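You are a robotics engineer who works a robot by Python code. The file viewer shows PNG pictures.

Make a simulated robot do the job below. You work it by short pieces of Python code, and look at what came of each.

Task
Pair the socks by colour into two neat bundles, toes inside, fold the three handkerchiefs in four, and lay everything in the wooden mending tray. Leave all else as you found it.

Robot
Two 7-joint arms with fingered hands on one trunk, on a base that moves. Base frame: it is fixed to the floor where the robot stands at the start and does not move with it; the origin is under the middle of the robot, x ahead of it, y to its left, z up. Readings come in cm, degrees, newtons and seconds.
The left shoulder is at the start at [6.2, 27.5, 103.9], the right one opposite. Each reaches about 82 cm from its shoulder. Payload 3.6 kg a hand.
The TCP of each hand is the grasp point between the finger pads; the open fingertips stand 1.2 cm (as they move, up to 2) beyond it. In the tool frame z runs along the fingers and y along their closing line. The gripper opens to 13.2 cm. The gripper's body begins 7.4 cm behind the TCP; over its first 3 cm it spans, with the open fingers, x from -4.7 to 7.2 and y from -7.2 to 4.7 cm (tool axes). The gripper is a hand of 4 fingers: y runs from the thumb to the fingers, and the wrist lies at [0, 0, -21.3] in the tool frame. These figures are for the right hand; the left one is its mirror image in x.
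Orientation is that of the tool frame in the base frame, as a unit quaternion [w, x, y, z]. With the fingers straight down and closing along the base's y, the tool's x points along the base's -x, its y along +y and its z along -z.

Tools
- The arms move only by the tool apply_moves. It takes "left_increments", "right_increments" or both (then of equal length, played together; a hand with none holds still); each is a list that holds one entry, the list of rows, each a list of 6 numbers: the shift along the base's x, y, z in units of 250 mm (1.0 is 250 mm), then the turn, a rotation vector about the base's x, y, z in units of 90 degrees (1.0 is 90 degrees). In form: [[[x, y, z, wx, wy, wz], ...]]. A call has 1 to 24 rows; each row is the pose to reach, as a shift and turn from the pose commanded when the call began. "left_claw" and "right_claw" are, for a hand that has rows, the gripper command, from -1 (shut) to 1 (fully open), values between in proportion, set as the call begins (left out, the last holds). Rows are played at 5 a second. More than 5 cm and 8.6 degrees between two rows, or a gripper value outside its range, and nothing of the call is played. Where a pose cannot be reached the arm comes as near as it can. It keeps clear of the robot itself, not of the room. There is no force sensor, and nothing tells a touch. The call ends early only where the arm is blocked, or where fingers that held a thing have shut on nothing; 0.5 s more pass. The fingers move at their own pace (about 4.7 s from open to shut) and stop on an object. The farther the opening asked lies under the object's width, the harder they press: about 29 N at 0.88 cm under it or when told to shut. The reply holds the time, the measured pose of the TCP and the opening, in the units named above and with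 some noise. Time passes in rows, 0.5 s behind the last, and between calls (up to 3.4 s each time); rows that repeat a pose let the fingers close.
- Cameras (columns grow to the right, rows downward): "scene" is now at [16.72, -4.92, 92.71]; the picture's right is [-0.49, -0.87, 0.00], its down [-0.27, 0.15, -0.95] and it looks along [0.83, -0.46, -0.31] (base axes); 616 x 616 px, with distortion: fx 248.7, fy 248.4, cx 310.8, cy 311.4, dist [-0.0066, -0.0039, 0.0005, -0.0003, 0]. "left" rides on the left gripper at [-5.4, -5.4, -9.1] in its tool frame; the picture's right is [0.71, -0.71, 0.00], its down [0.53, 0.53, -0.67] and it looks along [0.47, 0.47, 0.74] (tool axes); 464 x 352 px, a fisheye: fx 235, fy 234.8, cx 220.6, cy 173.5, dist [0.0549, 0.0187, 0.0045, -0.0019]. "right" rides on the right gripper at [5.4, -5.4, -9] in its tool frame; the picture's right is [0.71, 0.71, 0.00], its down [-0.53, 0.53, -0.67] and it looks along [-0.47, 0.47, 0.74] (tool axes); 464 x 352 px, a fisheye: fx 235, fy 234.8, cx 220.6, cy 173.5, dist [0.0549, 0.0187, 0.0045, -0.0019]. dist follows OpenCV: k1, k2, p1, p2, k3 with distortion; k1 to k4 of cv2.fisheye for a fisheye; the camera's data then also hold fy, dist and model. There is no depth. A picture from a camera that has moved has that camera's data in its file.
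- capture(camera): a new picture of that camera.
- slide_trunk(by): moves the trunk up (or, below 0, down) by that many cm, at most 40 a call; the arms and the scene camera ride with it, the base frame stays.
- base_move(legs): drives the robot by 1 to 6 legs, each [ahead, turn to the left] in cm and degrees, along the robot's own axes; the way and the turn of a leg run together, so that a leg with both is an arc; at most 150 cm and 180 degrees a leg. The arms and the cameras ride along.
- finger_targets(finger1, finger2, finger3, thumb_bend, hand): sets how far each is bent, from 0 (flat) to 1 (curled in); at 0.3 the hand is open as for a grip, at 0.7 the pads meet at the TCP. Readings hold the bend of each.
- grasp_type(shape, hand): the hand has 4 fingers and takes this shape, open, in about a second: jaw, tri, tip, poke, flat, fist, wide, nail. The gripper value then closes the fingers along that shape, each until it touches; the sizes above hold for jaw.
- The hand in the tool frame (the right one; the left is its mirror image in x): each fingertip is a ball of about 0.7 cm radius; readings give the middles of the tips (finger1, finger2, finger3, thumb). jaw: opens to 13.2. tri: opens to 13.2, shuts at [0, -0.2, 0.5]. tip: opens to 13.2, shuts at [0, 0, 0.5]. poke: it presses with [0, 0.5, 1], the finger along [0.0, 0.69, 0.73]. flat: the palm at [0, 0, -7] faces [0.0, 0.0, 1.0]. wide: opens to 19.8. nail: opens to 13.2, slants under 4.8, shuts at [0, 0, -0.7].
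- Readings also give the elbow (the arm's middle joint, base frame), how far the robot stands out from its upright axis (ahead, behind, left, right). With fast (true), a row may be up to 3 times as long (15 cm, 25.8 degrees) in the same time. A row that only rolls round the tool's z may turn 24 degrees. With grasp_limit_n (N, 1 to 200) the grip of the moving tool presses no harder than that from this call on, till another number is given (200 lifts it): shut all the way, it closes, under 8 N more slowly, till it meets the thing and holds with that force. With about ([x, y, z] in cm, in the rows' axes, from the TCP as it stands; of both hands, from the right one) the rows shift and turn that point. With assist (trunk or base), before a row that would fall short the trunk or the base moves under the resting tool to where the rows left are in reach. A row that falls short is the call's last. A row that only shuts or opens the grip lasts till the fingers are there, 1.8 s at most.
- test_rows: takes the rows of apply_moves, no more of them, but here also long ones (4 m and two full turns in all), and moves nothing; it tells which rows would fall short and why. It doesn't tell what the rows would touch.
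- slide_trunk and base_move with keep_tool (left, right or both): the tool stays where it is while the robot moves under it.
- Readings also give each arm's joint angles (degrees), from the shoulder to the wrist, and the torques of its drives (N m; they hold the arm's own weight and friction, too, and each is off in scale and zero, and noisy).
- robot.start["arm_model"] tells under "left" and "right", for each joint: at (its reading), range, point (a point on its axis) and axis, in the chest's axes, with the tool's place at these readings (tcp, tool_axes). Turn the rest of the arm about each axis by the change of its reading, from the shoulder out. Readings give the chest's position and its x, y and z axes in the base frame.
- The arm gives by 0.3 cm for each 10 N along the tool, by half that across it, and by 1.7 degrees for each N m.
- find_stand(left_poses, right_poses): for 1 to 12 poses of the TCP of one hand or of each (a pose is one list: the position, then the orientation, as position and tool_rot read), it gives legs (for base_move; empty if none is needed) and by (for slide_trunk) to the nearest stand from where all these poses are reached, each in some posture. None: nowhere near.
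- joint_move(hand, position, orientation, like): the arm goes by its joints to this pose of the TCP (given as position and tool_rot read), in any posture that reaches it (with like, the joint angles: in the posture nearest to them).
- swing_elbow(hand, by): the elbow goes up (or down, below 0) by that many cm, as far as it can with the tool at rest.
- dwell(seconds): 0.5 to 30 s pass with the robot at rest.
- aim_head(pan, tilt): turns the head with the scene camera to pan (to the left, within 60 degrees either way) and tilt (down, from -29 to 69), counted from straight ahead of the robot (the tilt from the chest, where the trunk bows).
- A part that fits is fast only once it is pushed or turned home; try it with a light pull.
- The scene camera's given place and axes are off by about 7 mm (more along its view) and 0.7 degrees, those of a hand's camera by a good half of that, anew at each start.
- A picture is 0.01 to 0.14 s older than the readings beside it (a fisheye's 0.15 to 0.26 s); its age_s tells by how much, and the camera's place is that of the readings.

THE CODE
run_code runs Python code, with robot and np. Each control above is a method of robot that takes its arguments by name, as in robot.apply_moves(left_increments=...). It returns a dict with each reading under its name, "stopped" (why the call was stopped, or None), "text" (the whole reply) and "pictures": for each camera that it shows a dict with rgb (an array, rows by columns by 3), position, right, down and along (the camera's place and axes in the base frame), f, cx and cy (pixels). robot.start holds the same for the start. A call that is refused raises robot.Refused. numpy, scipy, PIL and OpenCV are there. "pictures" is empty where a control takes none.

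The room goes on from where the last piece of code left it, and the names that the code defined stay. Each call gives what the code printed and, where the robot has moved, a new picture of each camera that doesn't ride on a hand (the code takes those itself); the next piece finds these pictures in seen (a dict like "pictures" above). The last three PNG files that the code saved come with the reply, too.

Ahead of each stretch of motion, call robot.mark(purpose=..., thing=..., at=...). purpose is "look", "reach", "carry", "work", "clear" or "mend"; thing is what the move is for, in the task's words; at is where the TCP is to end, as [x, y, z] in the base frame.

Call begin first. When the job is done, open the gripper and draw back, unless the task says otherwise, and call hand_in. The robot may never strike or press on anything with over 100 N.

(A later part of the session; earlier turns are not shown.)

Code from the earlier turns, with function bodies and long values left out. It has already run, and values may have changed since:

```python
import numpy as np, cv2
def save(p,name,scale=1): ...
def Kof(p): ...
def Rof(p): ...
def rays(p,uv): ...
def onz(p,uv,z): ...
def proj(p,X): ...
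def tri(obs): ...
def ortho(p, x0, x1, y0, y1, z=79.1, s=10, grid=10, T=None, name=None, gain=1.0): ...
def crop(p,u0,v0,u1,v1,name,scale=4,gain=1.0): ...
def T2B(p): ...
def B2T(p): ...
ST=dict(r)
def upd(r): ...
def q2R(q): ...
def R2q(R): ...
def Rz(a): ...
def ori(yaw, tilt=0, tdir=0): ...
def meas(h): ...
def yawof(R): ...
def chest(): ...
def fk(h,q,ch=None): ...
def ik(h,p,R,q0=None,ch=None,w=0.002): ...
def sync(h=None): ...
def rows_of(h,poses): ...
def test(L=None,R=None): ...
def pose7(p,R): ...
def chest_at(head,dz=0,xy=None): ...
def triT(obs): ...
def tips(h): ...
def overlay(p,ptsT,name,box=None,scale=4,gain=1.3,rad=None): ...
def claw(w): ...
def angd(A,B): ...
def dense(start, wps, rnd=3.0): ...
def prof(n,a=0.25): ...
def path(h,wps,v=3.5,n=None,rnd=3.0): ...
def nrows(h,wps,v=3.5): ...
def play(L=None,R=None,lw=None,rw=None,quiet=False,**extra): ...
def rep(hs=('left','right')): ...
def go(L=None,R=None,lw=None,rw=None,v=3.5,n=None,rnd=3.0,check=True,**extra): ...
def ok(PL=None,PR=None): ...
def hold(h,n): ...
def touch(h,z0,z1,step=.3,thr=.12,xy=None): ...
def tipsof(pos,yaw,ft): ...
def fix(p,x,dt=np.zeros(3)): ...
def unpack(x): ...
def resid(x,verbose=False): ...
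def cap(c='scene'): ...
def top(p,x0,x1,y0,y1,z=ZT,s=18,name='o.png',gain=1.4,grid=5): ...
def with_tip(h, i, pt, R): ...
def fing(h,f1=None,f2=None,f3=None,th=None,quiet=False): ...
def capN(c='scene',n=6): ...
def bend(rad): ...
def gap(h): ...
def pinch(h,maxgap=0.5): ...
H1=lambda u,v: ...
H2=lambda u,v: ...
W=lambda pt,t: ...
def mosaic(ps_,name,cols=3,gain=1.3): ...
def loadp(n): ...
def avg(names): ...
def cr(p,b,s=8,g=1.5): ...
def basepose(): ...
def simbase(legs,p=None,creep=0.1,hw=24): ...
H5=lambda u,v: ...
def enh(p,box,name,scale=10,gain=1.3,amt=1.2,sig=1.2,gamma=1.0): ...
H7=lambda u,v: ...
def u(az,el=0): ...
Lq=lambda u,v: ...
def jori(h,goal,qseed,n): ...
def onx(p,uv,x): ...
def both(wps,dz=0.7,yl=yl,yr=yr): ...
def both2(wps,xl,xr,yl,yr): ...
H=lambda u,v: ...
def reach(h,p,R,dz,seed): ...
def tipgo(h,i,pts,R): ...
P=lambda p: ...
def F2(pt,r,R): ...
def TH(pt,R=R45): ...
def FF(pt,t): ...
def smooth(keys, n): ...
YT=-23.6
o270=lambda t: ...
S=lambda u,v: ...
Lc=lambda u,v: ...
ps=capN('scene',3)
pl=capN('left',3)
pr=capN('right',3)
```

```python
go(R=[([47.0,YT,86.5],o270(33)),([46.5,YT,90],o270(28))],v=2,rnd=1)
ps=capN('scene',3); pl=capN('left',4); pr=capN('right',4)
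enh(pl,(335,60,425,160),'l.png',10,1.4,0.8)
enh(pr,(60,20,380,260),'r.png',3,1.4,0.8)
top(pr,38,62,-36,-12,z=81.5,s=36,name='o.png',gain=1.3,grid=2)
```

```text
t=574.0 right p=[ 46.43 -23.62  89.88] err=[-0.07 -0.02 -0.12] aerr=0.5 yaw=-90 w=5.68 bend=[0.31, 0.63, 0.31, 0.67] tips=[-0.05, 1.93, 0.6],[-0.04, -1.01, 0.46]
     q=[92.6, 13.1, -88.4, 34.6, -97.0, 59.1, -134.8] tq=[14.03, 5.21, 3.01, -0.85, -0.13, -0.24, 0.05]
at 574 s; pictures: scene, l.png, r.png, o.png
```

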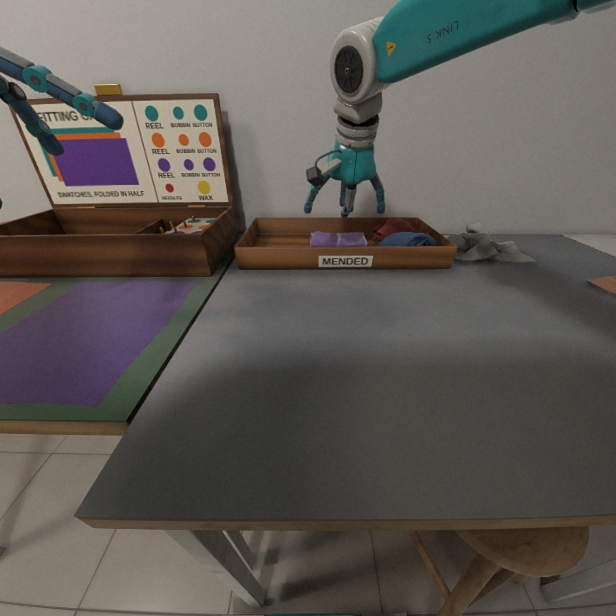

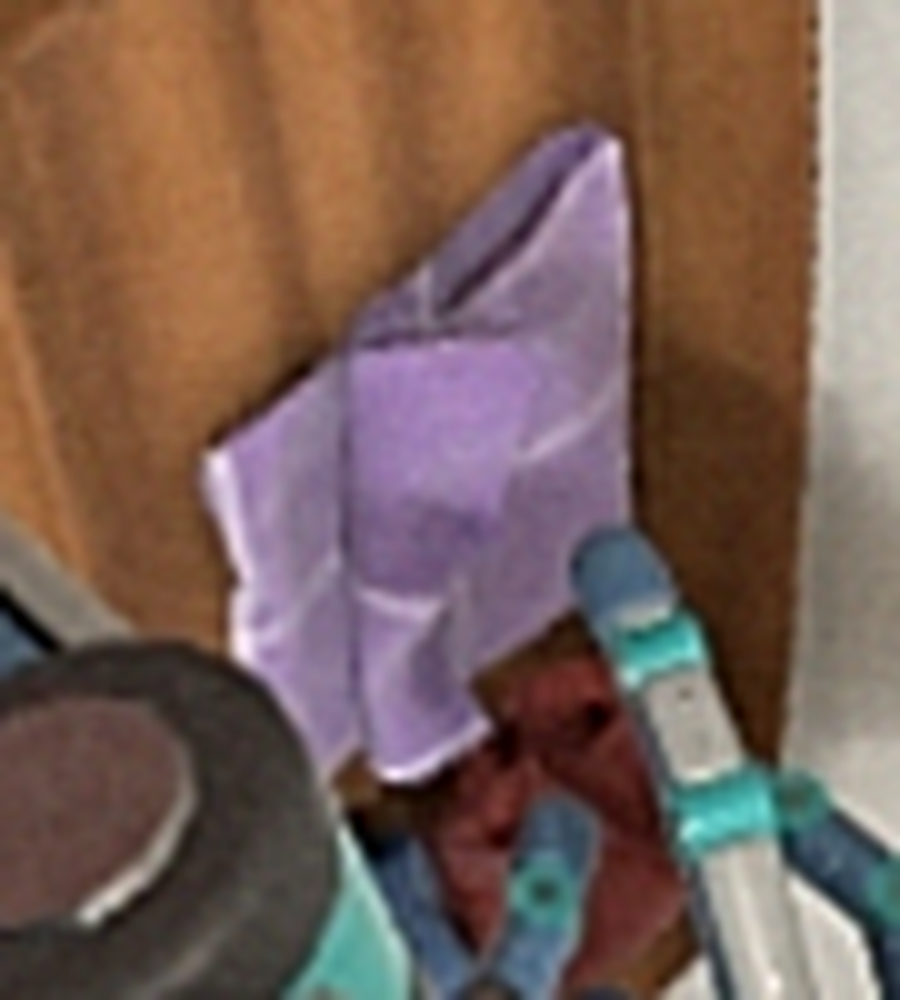

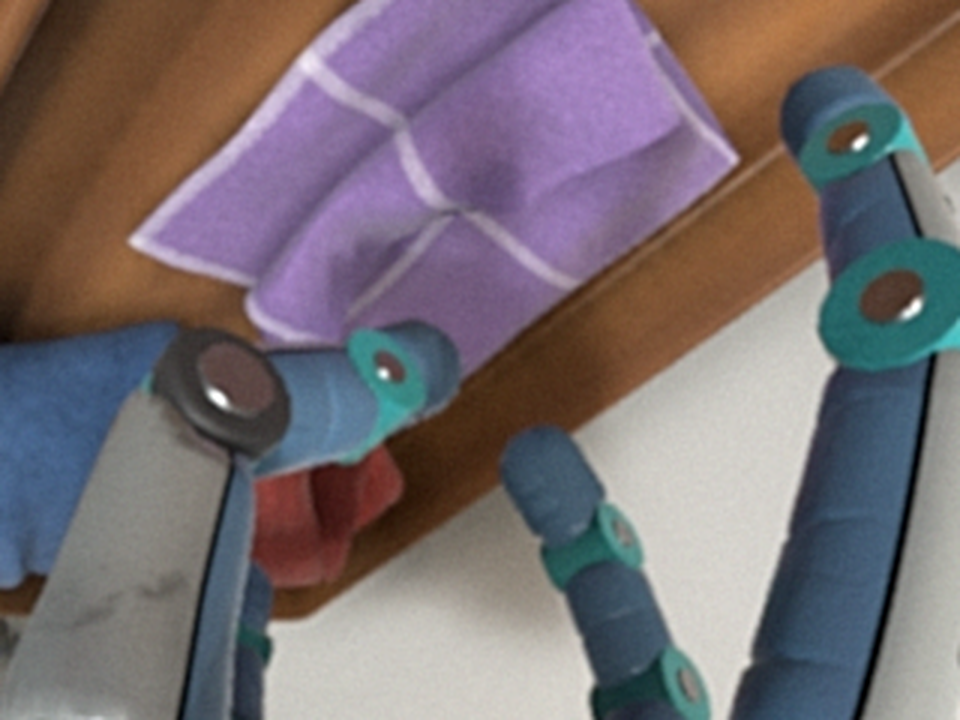

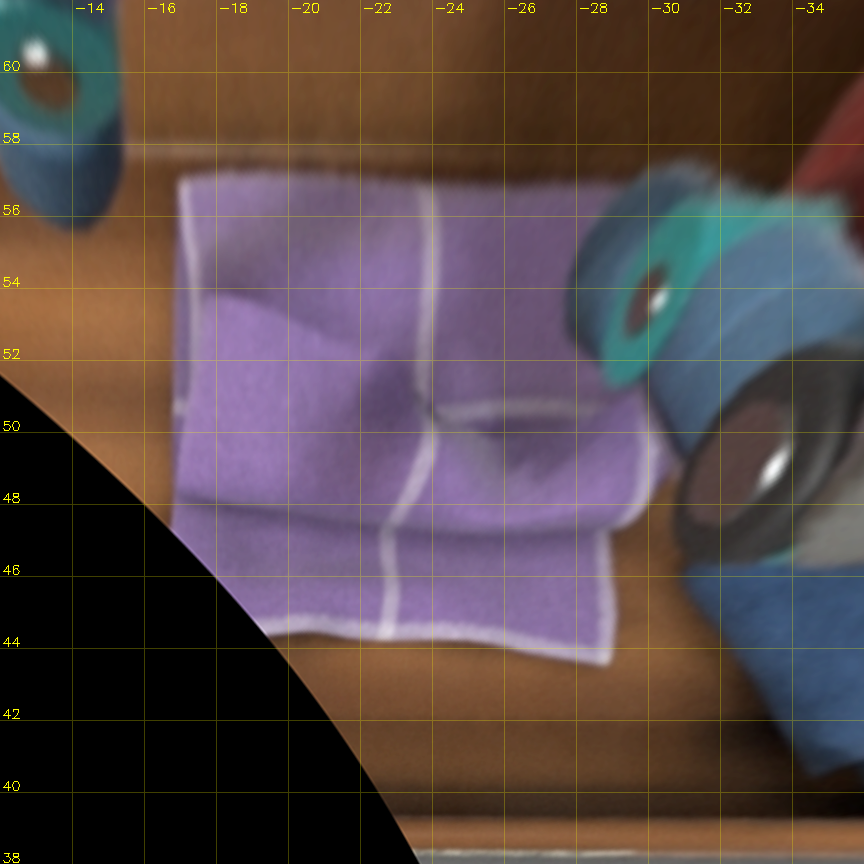

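```python
ps=capN('scene',8); pl=capN('left',8); pr=capN('right',8)
enh(ps,(300,220,380,255),'s.png',13,1.7,0.8)
Rr=lambda u,v:(60+u/3,20+v/3); Lq=lambda u,v:(335+u/10,60+v/10)
print('hem mid',triT([(pr,Rr(452,210)),(pl,Lq(445,603))]))
print('crease mid',triT([(pr,Rr(400,130)),(pl,Lq(358,595))]))
print('flap left corner',triT([(pr,Rr(685,125)),(pl,Lq(530,350))]))
print('fold left corner',triT([(pr,Rr(738,158)),(pl,Lq(618,140))]))
print('low hem mid',triT([(pr,Rr(310,62)),(pl,Lq(238,645))]))
print(np.round(B2T(pr['position']),1))
enh(pr,(120,20,320,150),'r.png',5,1.4,1.0)
```

```text
hem mid (array([ 48.58, -23.35,  82.75]), array([0.62, 0.62]))
crease mid (array([ 47.24, -23.  ,  81.17]), array([0.39, 0.39]))
flap left corner (array([ 51.02, -17.8 ,  83.35]), array([0.62, 0.62]))
fold left corner (array([ 56.16, -16.98,  81.45]), array([0.5, 0.5]))
low hem mid (array([ 44.83, -23.27,  79.88]), array([0.43, 0.43]))
[ 37.7 -18.4  95.7]
at 574 s; pictures: s.png, r.png
```

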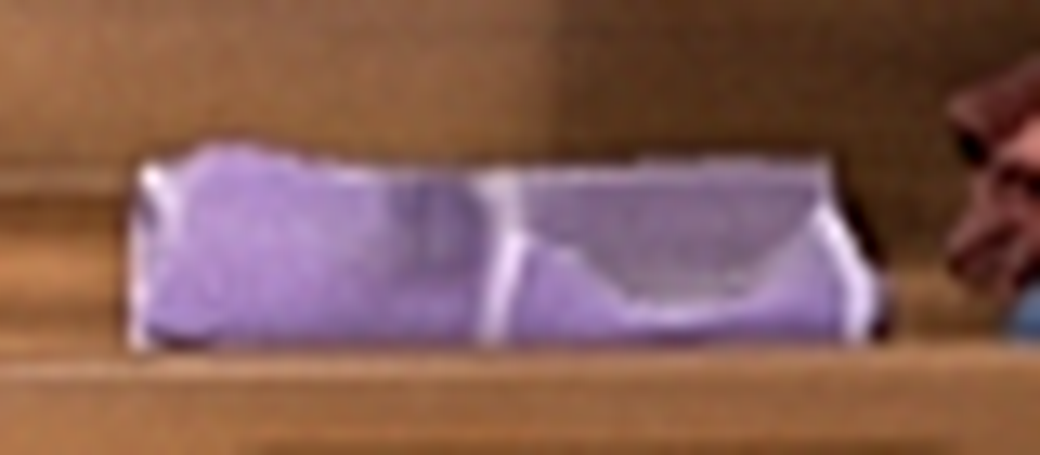

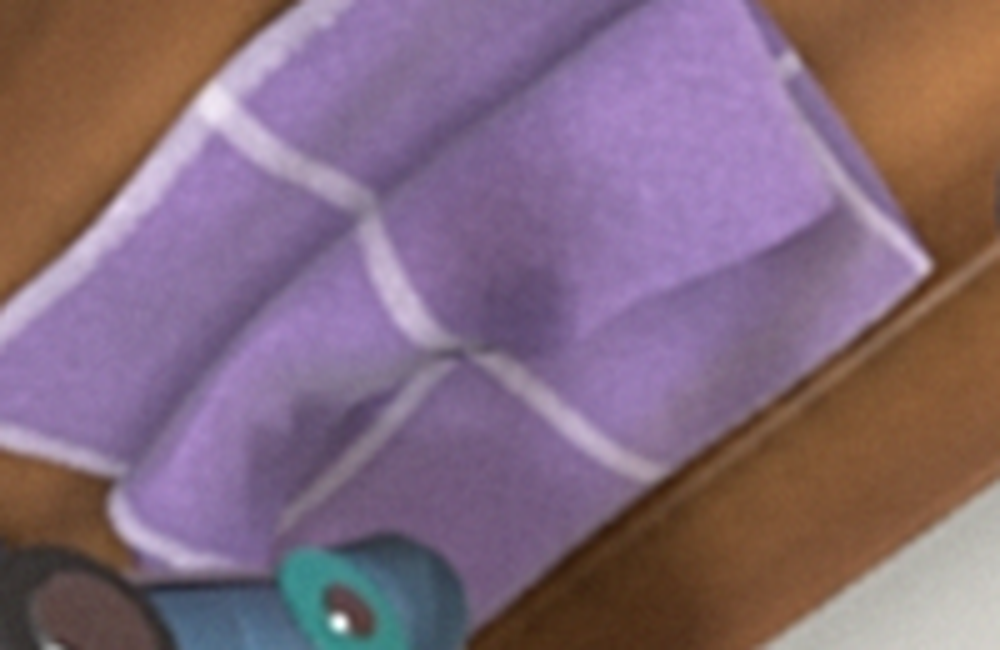

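```python
robot.mark(purpose='mend',thing='lilac handkerchief',at=list(T2B([46.6,-23.5,84.3])))
fing('right',f1=0.48,f3=0.48)
go(R=[([50.5,-23.5,88],o270(43)),([51.4,-23.5,85.5],o270(45))],v=2,rnd=1)
PP=[(np.array([x,-23.5,z]),o270(t)) for x,z,t in [(51.5,84.5,45),(51.3,84.0,45),(50.5,83.9,43),(49.6,83.8,41),(48.7,83.75,38.5),(47.8,83.75,36),(47.1,83.9,33),(46.5,84.3,31),(45.9,85.2,29),(45.5,87,28),(45.8,89.5,28)]]
if ok(None,PP): play(None,PP)
ps=capN('scene',3); pl=capN('left',4); pr=capN('right',4)
enh(pl,(335,60,425,160),'l.png',10,1.4,0.8)
enh(pr,(60,0,380,240),'r.png',3,1.4,0.8)
top(pr,38,62,-36,-12,z=81.5,s=36,name='o.png',gain=1.3,grid=2)
```

```text
right [0.38, 0.63, 0.37, 0.67] [[5.93, 0.01, 0.82], [-0.05, 1.93, 0.6], [-6.13, -0.04, 0.85], [-0.04, -1.01, 0.46]]
t=577.8 right p=[ 51.38 -23.5   85.5 ] err=[-0.02  0.    0.  ] aerr=0.4 yaw=-90 w=3.76 bend=[0.42, 0.63, 0.42, 0.67] tips=[-0.05, 1.93, 0.6],[-0.04, -1.01, 0.46]
     q=[85.7, 1.1, -93.3, 14.2, -107.2, 38.3, -132.7] tq=[13.34, 3.7, 1.69, -1.31, -0.07, -0.51, -0.03]
NOT PLAYED: ['right hand would fall short: row 1, 2 (row 1: the arm is stretched; short by 0.7 cm and 0.0 degrees; another posture of the arm reaches the last pose; with assist the robot looks for a place from which the rows are in reach)']
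at 578 s; pictures: scene, l.png, r.png, o.png
```

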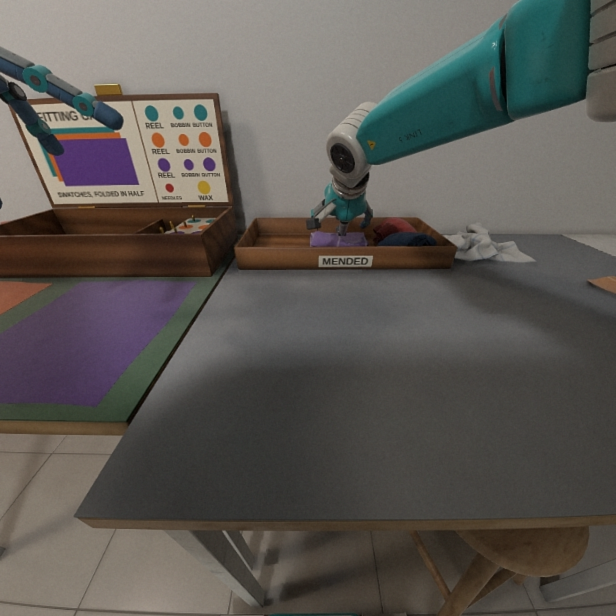

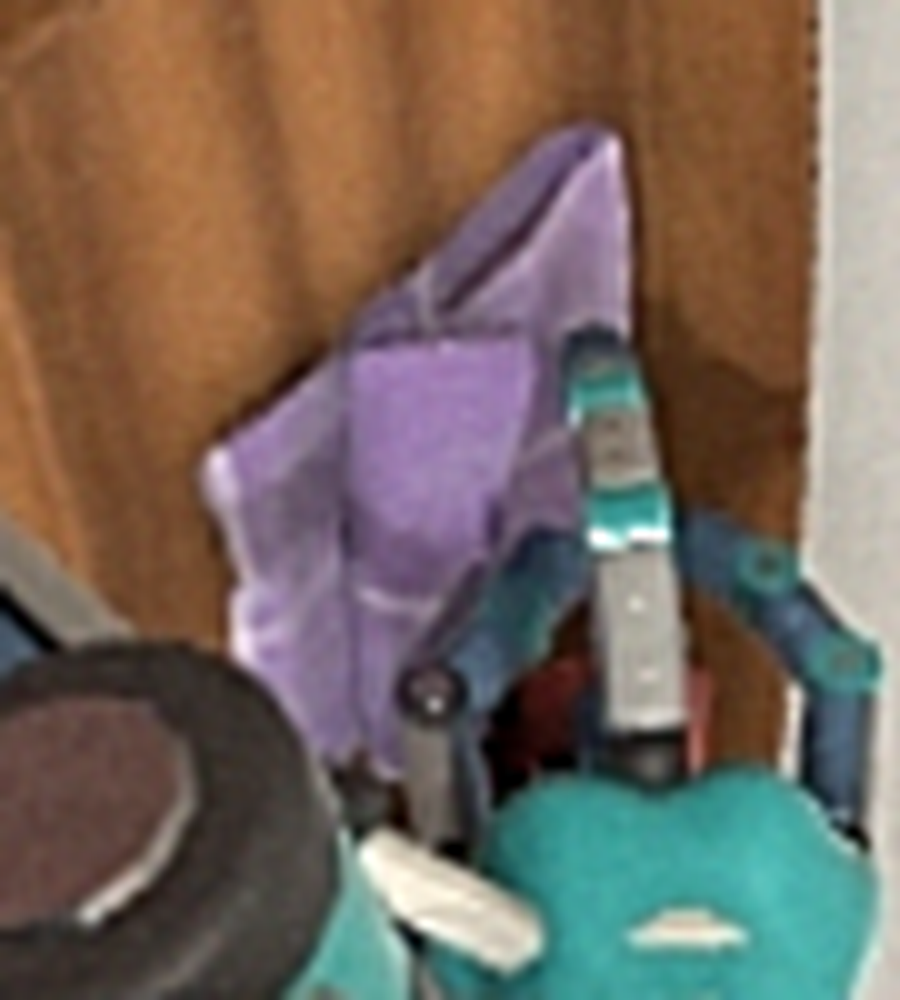

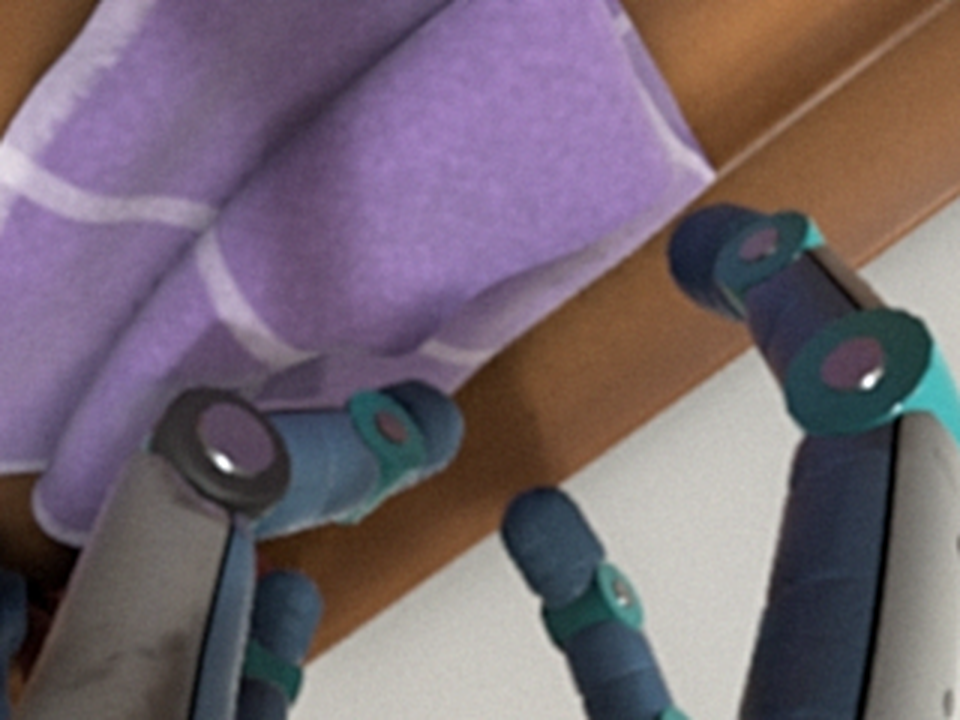

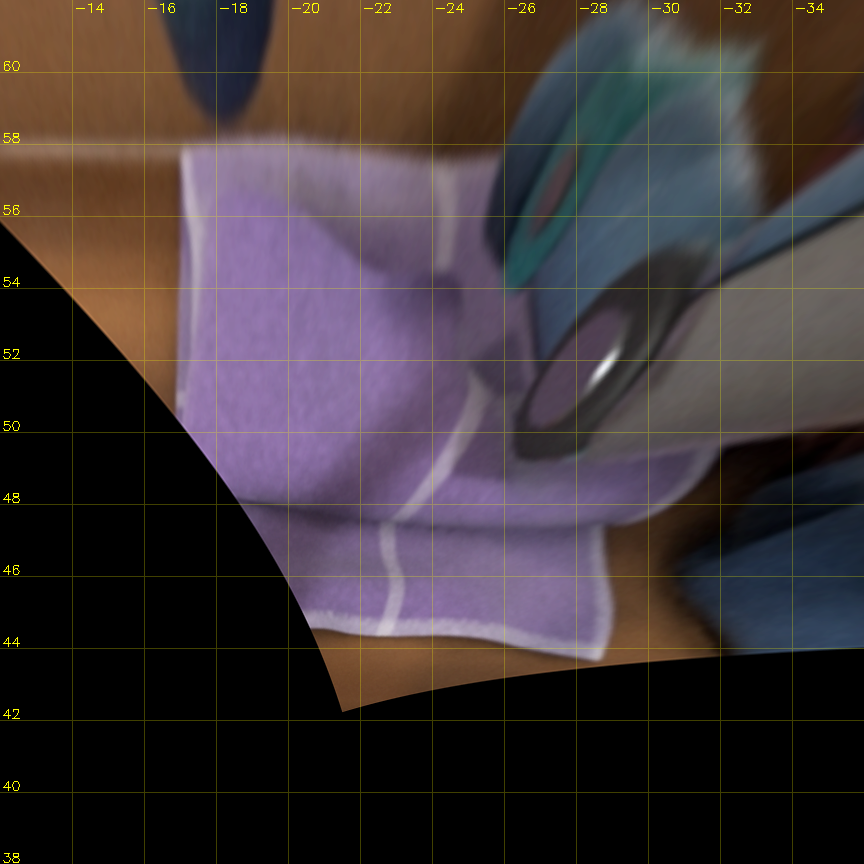

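```python
PP=[(np.array([x,-23.5,z]),o270(t)) for x,z,t in [(51.0,84.7,45.5),(50.5,84.05,45.5),(49.8,83.85,43.5),(49.0,83.75,41.5),(48.3,83.7,39),(47.6,83.7,36.5),(47.0,83.9,34),(46.4,84.3,32),(45.8,85.2,30),(45.3,87,29),(45.5,89.5,29)]]
if ok(None,PP): play(None,PP)
ps=capN('scene',3); pl=capN('left',4); pr=capN('right',4)
enh(pl,(335,60,425,160),'l.png',10,1.4,0.8)
enh(pr,(60,0,380,240),'r.png',3,1.4,0.8)
top(pr,38,62,-36,-12,z=81.5,s=36,name='o.png',gain=1.3,grid=2)
```

```text
t=580.6 right p=[ 45.51 -23.51  89.41] err=[ 0.01 -0.01 -0.09] aerr=0.4 yaw=-90 w=3.76 bend=[0.42, 0.63, 0.42, 0.67] tips=[-0.05, 1.93, 0.6],[-0.04, -1.01, 0.46]
     q=[92.9, 16.5, -91.2, 43.5, -99.4, 57.7, -127.6] tq=[13.63, 4.45, 3.67, -1.25, -0.1, -0.28, -0.04]
at 581 s; pictures: scene, l.png, r.png, o.png
```

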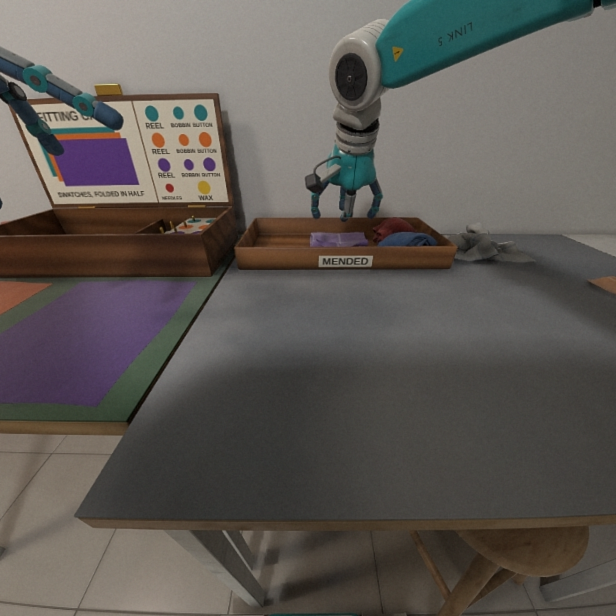

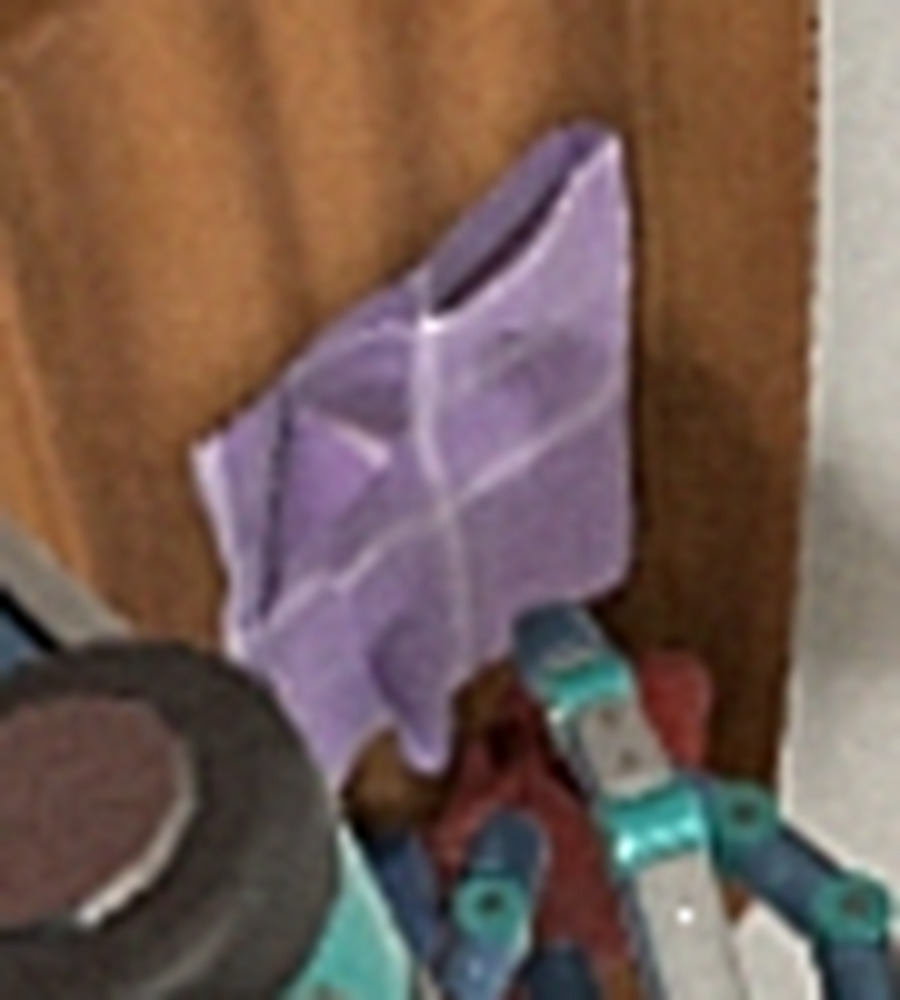

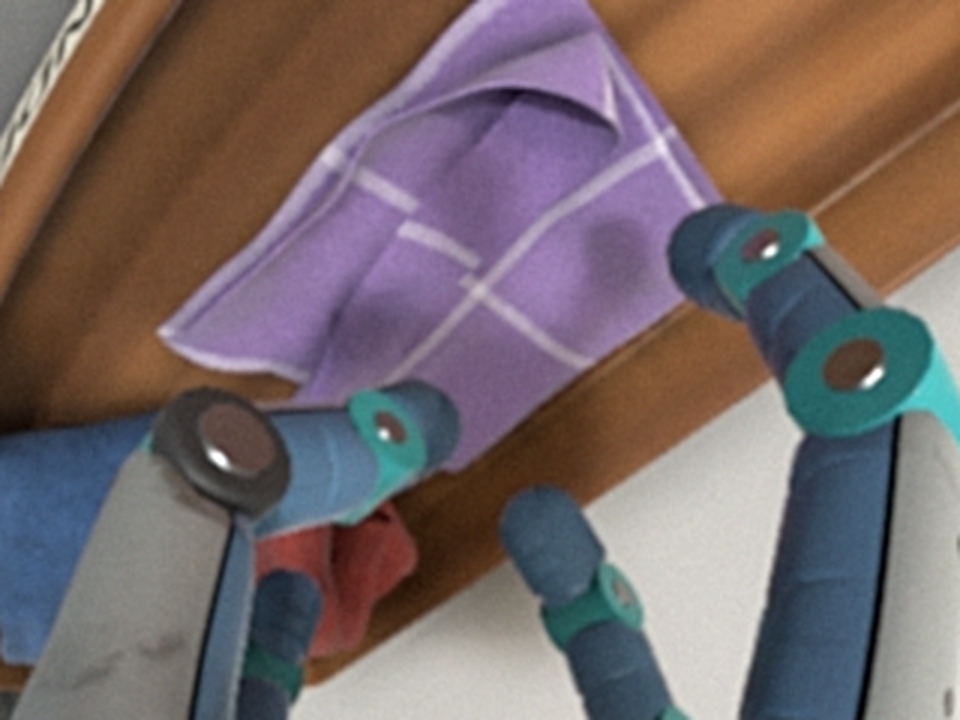

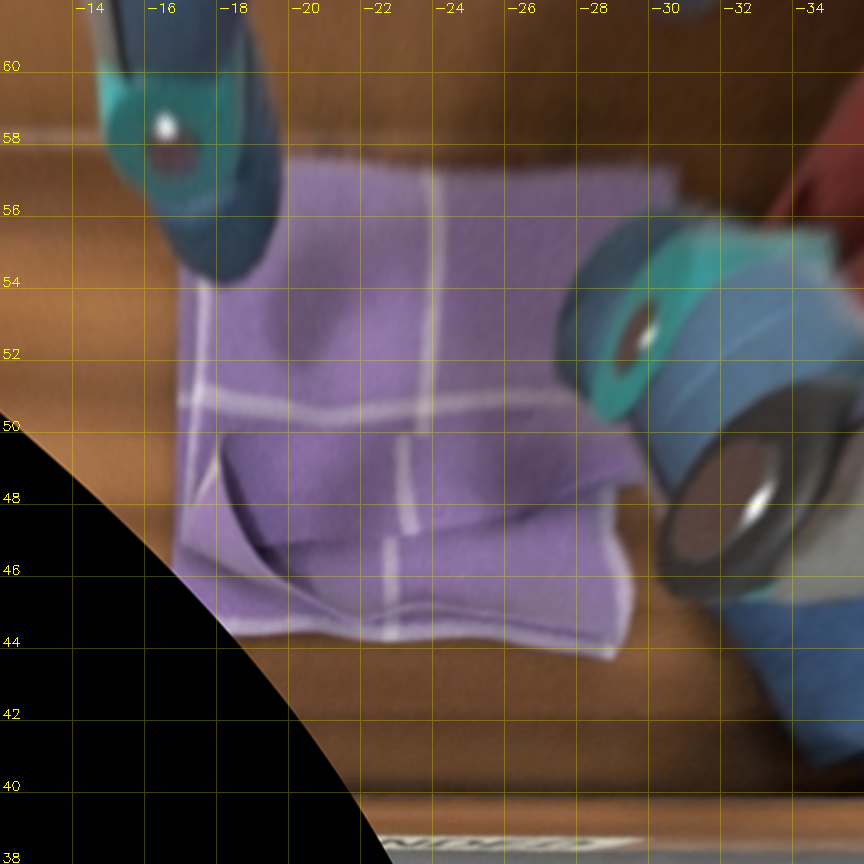

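```python
print(triT([(pr,(60+470/3,270/3)),(pl,Lq(400,535))]),triT([(pr,(60+410/3,222/3)),(pl,Lq(337,585))]),triT([(pr,(60+620/3,135/3)),(pl,Lq(388,460))]))
robot.mark(purpose='mend',thing='lilac handkerchief',at=list(T2B([46.2,-23.5,83.7])))
PP=[(np.array([x,-23.5,z]),o270(t)) for x,z,t in [(47.3,88.6,35),(49.2,87.2,41),(50.4,85.5,45),(50.4,84.2,45.5),(50.1,83.6,45),(49.5,83.35,43),(48.8,83.2,41),(48.1,83.15,38.5),(47.4,83.1,36),(46.8,83.2,33),(46.3,83.5,31),(45.9,84.4,29),(45.3,86.5,28),(45.3,89.3,28)]]
if ok(None,PP): play(None,PP)
ps=capN('scene',3); pl=capN('left',4); pr=capN('right',4)
enh(pl,(335,60,425,160),'l.png',10,1.4,0.8)
enh(pr,(60,0,380,240),'r.png',3,1.4,0.8)
top(pr,38,62,-36,-12,z=81.5,s=36,name='o.png',gain=1.3,grid=2)
```

```text
(array([ 49.57, -23.51,  80.76]), array([0.77, 0.77])) (array([ 47.55, -23.55,  80.38]), array([0.51, 0.51])) (array([ 47.42, -18.14,  82.92]), array([0.76, 0.76]))
t=583.9 right p=[ 45.28 -23.51  89.3 ] err=[-0.02 -0.01  0.  ] aerr=0.2 yaw=-90 w=3.76 bend=[0.42, 0.63, 0.42, 0.67] tips=[-0.05, 1.93, 0.6],[-0.04, -1.01, 0.46]
     q=[92.7, 15.9, -90.5, 42.2, -98.6, 58.9, -128.6] tq=[13.72, 4.83, 3.71, -0.85, -0.1, -0.24, 0.08]
at 584 s; pictures: scene, l.png, r.png, o.png
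```

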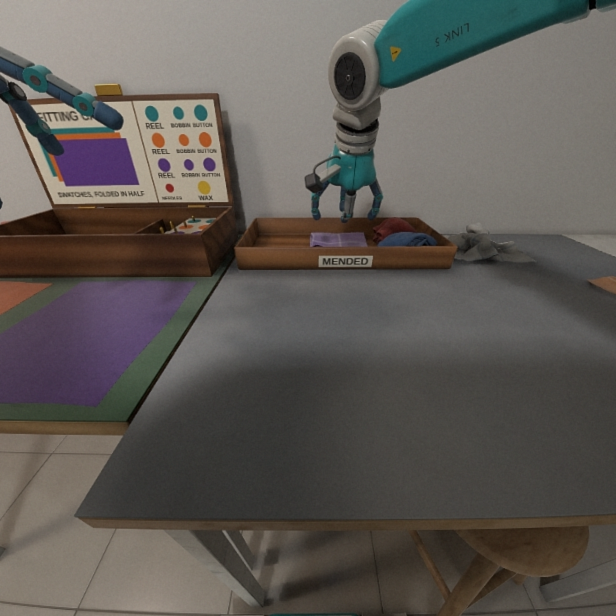

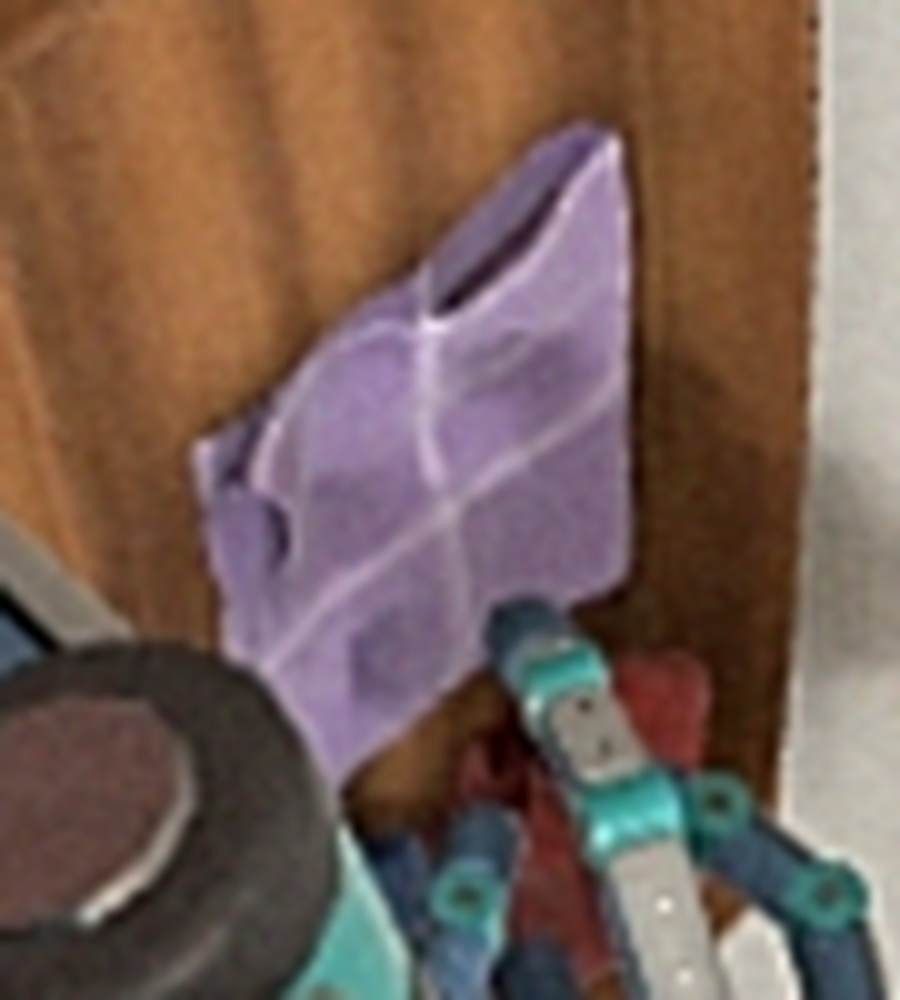

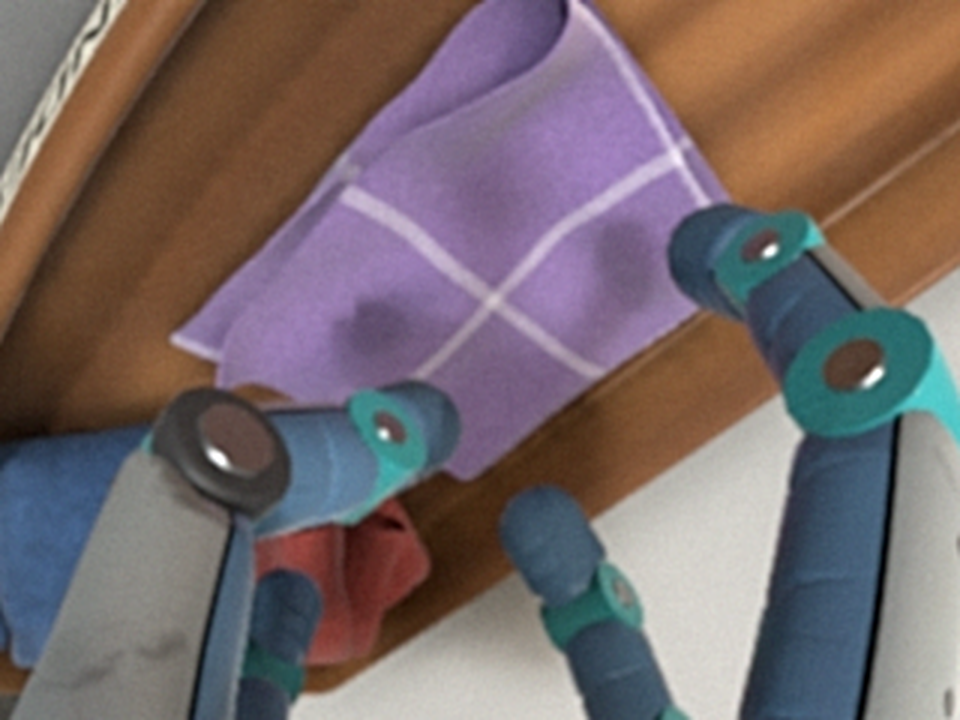

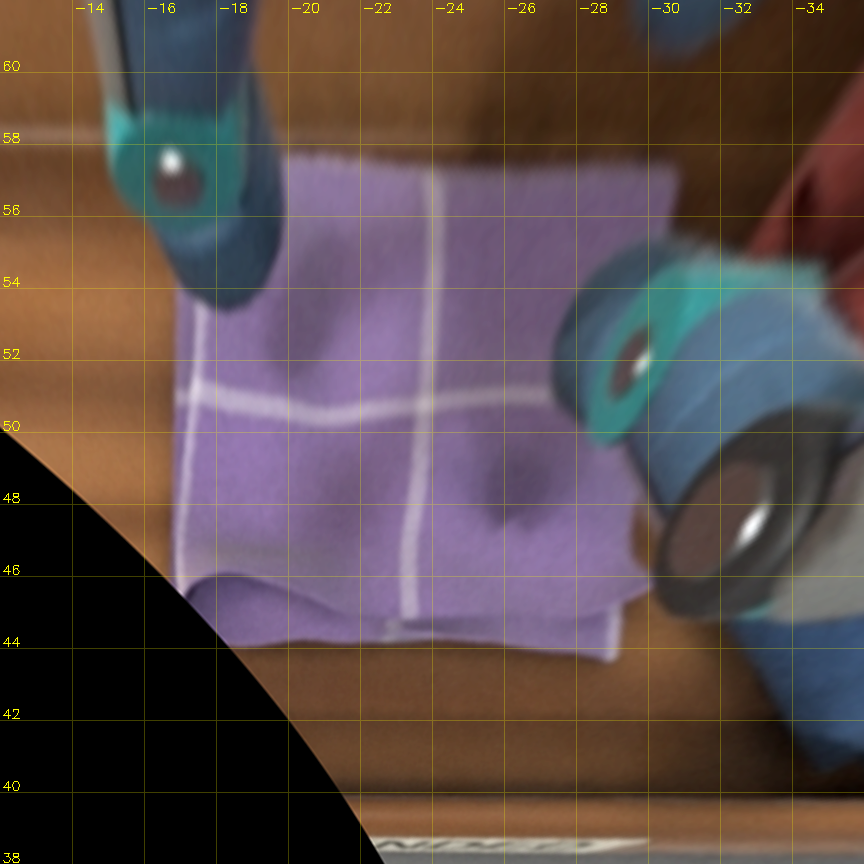

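```python
robot.mark(purpose='reach',thing='white handkerchief',at=list(T2B([40,-56,95])))
go(R=[([42,-30,95],ori(265,22,0)),([40,-55,96],ori(245,15,0))],rw=3.8,v=4)
print(ST['right_shape'],ST['right_fingertips'])
ps=capN('scene',6); pr=capN('right',6)
enh(ps,(430,205,560,285),'s.png',8,1.3,0.8)
enh(pr,(0,0,464,352),'r.png',2,1.2,0.8)
top(pr,36,62,-70,-42,z=81,s=34,name='o.png',gain=1.15,grid=2)
```

```text
t=586.6 right p=[ 40.01 -55.05  95.95] err=[ 0.01 -0.05 -0.05] aerr=0.2 yaw=-116 w=3.92 bend=[0.06, 0.59, 0.04, 0.58] tips=[0.01, 2.58, 0.48],[-0.04, -2.55, 0.57]
     q=[88.2, 59.8, -84.0, 64.0, -83.5, 71.4, -132.3] tq=[12.3, 4.05, 4.72, -0.79, -0.05, -0.17, 0.08]
tip [[9.46, 0.0, -0.8], [0.01, 2.58, 0.48], [-9.58, 0.03, -1.03], [-0.04, -2.55, 0.57]]
at 587 s; pictures: scene, s.png, r.png, o.png
```

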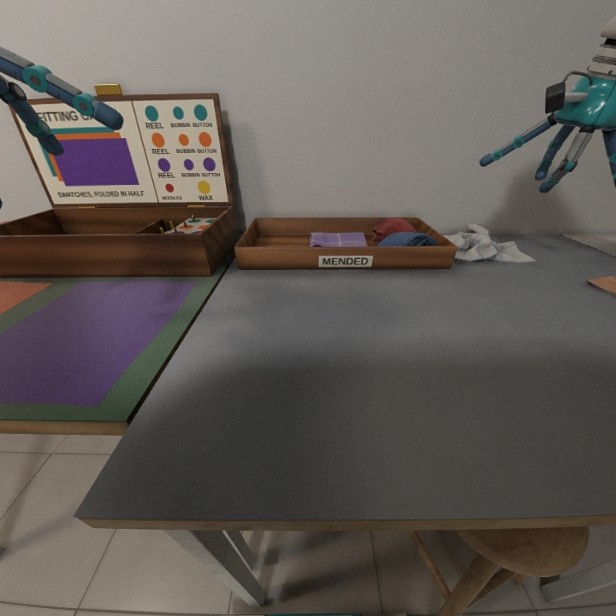

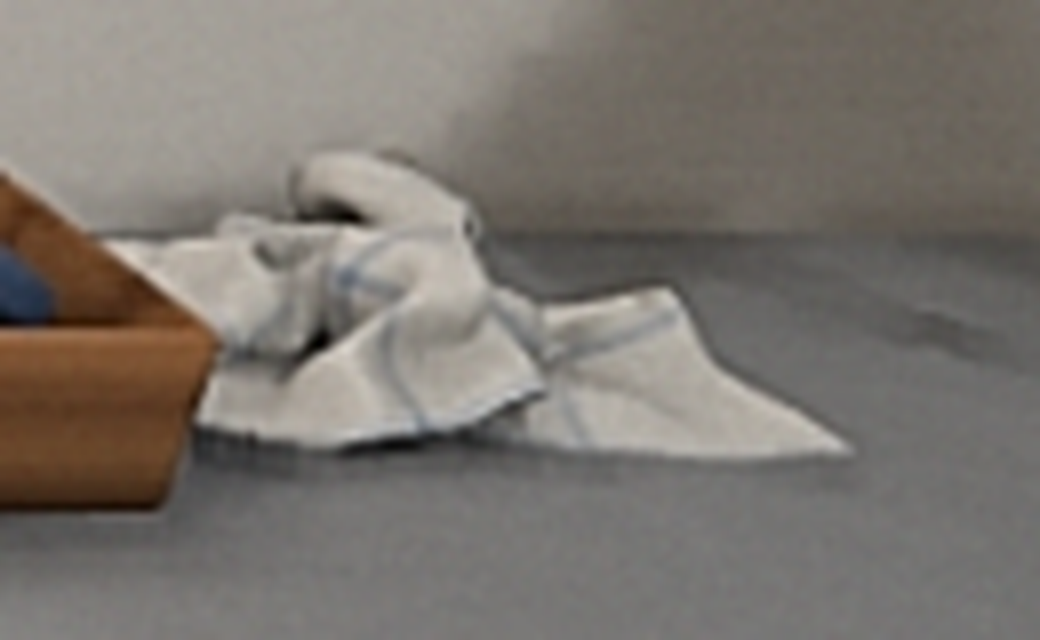

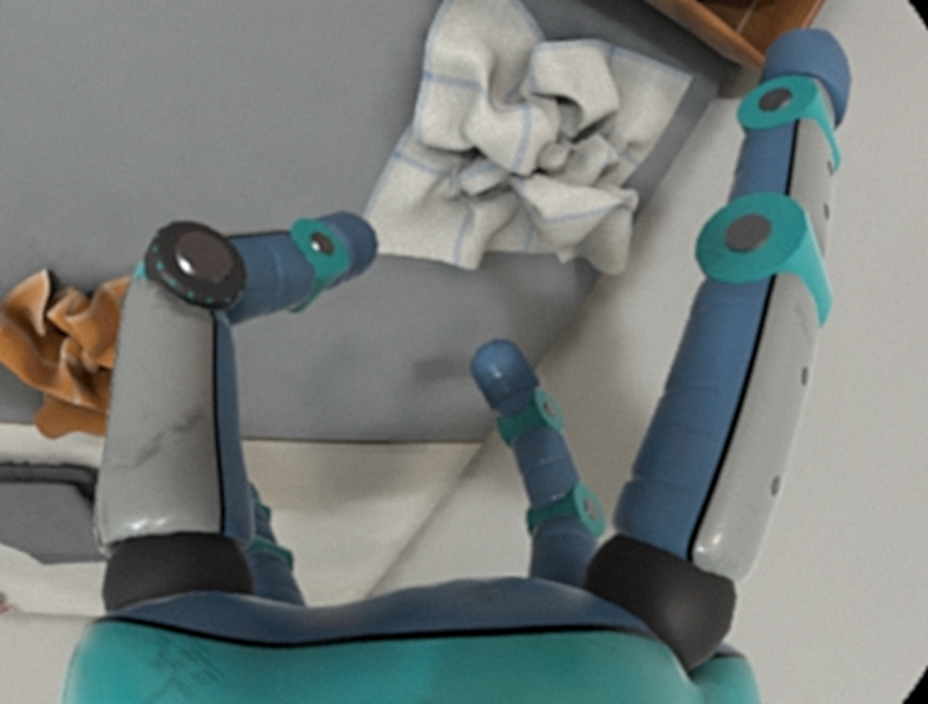

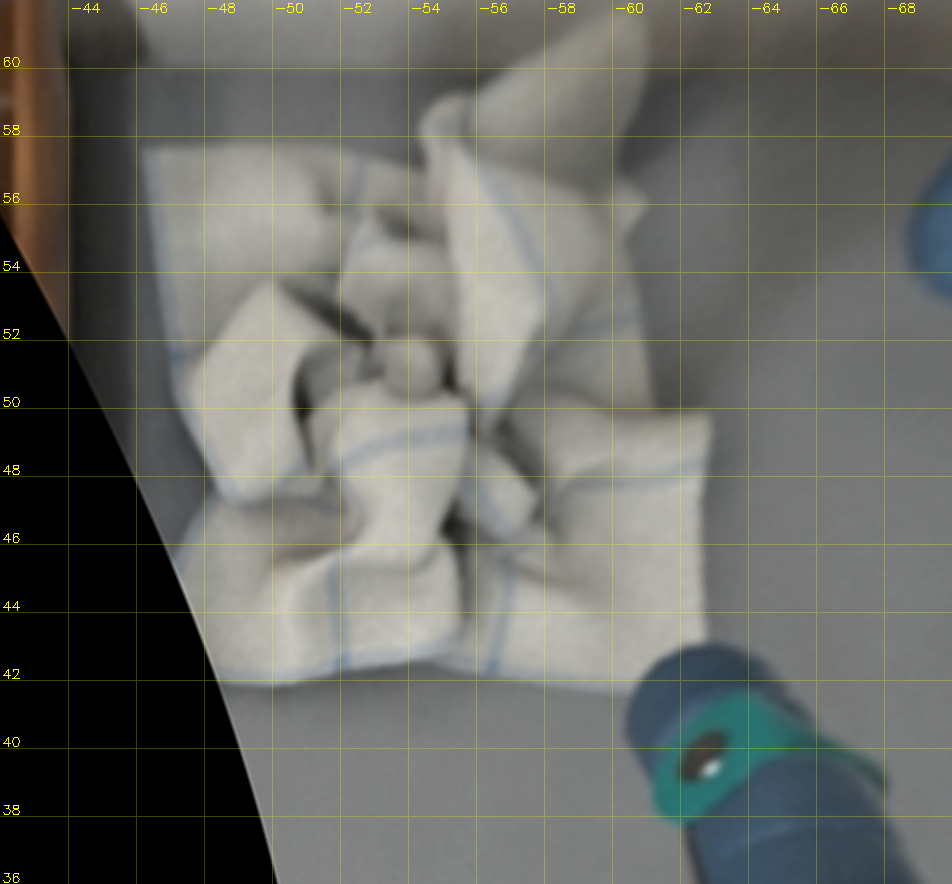

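```python
print('corner scene',np.round(B2T(onz(ps,(430+853/8,205+453/8),80.05)),1))
print('edges hand',np.round(B2T(onz(pr,[(183,104),(197,76),(200,129),(226,133)],80.1)),1).tolist())
def F2y(pt,yaw,t,tdir,r=2.2): R_=ori(yaw,t,tdir); return (np.array(pt,float)-R_@np.array([0,r,0.5]),R_)
robot.mark(purpose='reach',thing='white handkerchief',at=list(T2B([44.5,-62.5,82.2])))
go(R=[([39,-59,93],ori(170,16,0)),F2y([42.5,-62.5,84.5],90,25,0)],rw=3.0,v=4)
ps=capN('scene',4); pr=capN('right',6)
enh(pr,(0,0,464,352),'r.png',2,1.2,0.8)
top(pr,36,56,-70,-50,z=80.1,s=44,name='o.png',gain=1.15,grid=1)
print(np.round(tips('right'),2))
```

```text
corner scene [[ 42.2 -63.4  80. ]]
edges hand [[41.9, -60.4, 80.1], [42.5, -56.7, 80.1], [45.0, -63.5, 80.1], [48.7, -63.5, 80.1]]
t=593.0 right p=[ 44.25 -62.49  85.88] err=[-0.03  0.01 -0.  ] aerr=0.5 yaw=90 w=3.04 bend=[0.07, 0.61, 0.05, 0.61] tips=[0.05, 2.16, 0.41],[-0.03, -2.21, 0.57]
     q=[77.3, 55.0, -87.6, 47.5, -80.4, 50.2, 8.2] tq=[11.98, 6.31, 4.02, -1.01, 0.03, -0.45, -0.05]
[[ 43.9  -71.89  86.62]
 [ 42.46 -62.54  84.61]
 [ 43.84 -52.91  86.78]
 [ 46.5  -62.47  86.28]]
at 593 s; pictures: scene, r.png, o.png
```

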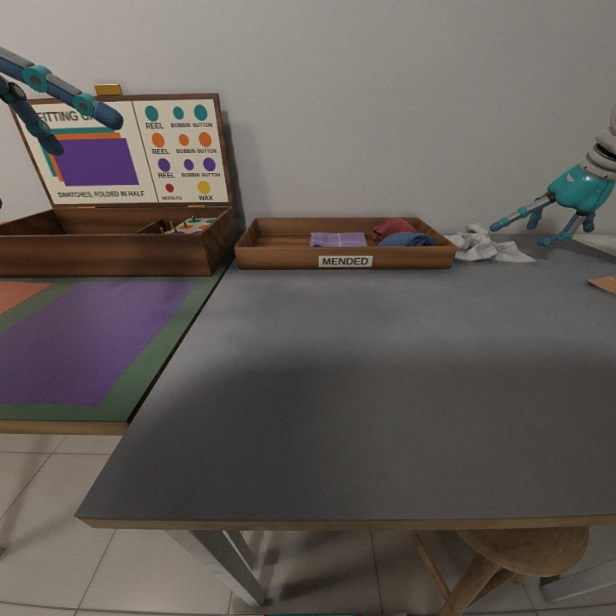

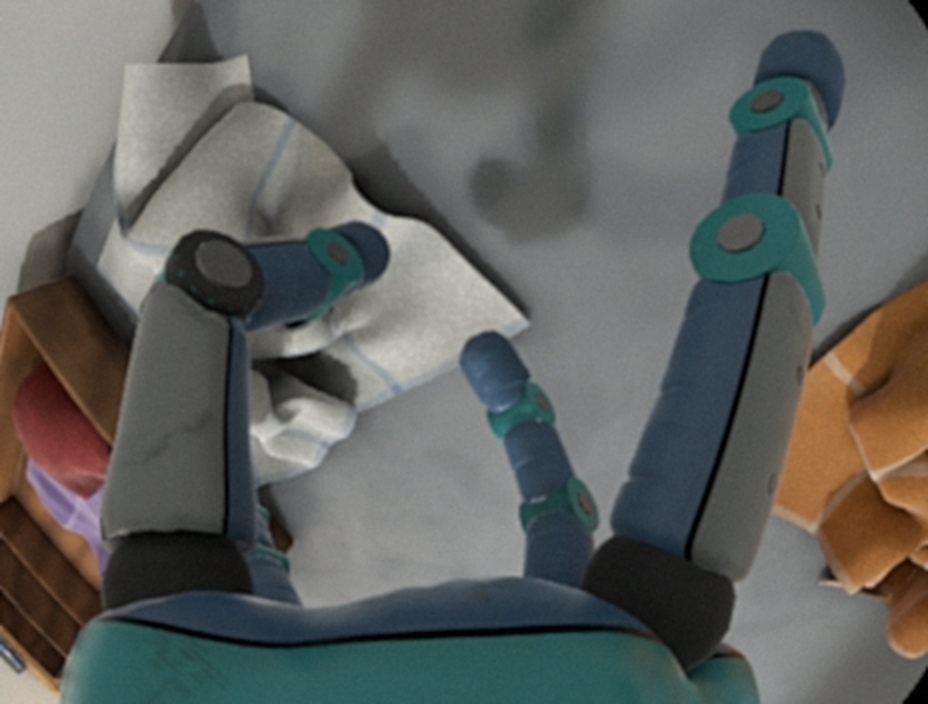

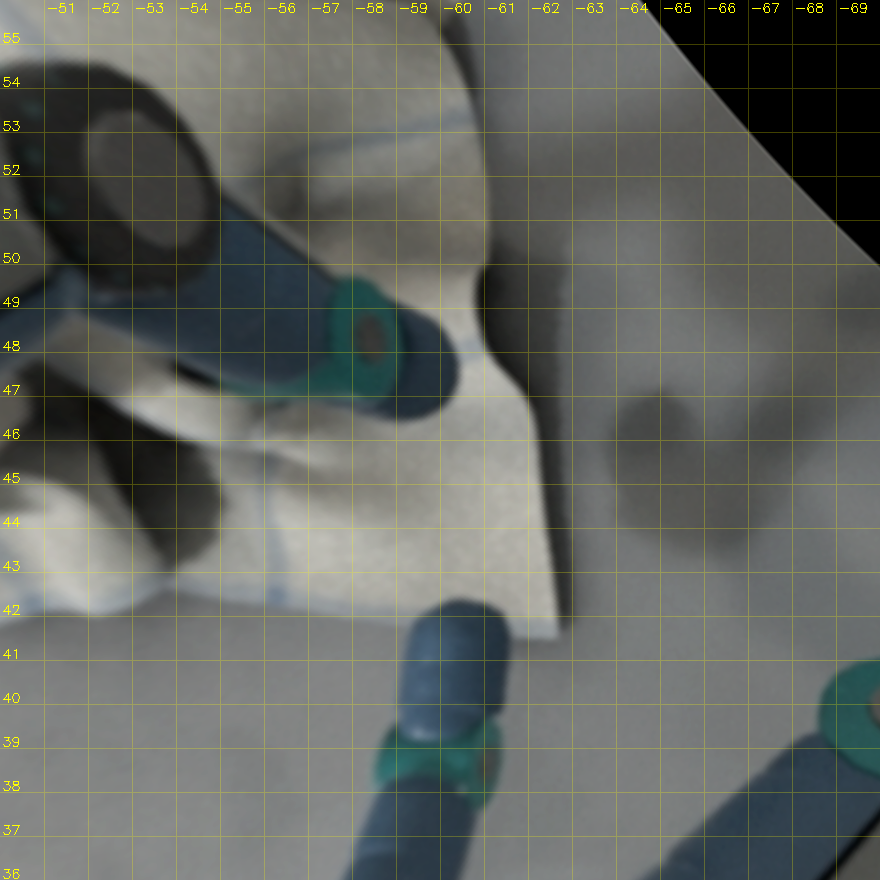

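```python
print('orange outline',np.round(B2T(onz(pr,[(390,255),(408,180),(462,142)],80.3)),1).tolist())
robot.mark(purpose='work',thing='white handkerchief',at=list(T2B([35.7,-56.3,81.3])))
play(None,[F2y([42.7,-61.8,z],90,25,0) for z in (83.2,81.8,81.0)],quiet=True)
for z in (80.75,80.55):
    play(None,[F2y([42.7,-61.8,z],90,25,0)],quiet=True); tz=tips('right')[1]; print(z,np.round(tz,2))
    if tz[2]-z>0.15: break
zc=z
PP=[]
for s in prof(12):
    PP.append(F2y([42.7-9.2*s,-61.8+4.8*s**1.5,zc+0.05],90+12*s,25-21*s,12*s))
if ok(None,PP): play(None,PP)
ps=capN('scene',4); pr=capN('right',6)
enh(pr,(0,0,464,352),'r.png',2,1.2,0.8)
top(pr,28,48,-66,-46,z=80.1,s=44,name='o.png',gain=1.15,grid=1)
print(np.round(tips('right'),2))
```

```text
orange outline [[28.4, -66.8, 80.3], [34.3, -70.7, 80.3], [34.4, -75.6, 80.3]]
80.75 [ 42.77 -61.77  81.01]
t=597.5 right p=[ 35.61 -56.55  81.78] err=[0.   0.   0.33] aerr=0.2 yaw=102 w=3.0 bend=[0.07, 0.61, 0.05, 0.61] tips=[-0.04, 2.22, 0.58],[-0.03, -2.21, 0.57]
     q=[78.9, 54.6, -93.4, 58.8, -76.7, 65.1, 5.7] tq=[9.2, 3.27, 2.94, -0.3, 0.26, 0.09, -0.01]
[[ 37.51 -65.75  82.57]
 [ 33.48 -56.96  81.05]
 [ 33.54 -47.19  82.79]
 [ 37.8  -56.06  81.36]]
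at 598 s; pictures: scene, r.png, o.png
```

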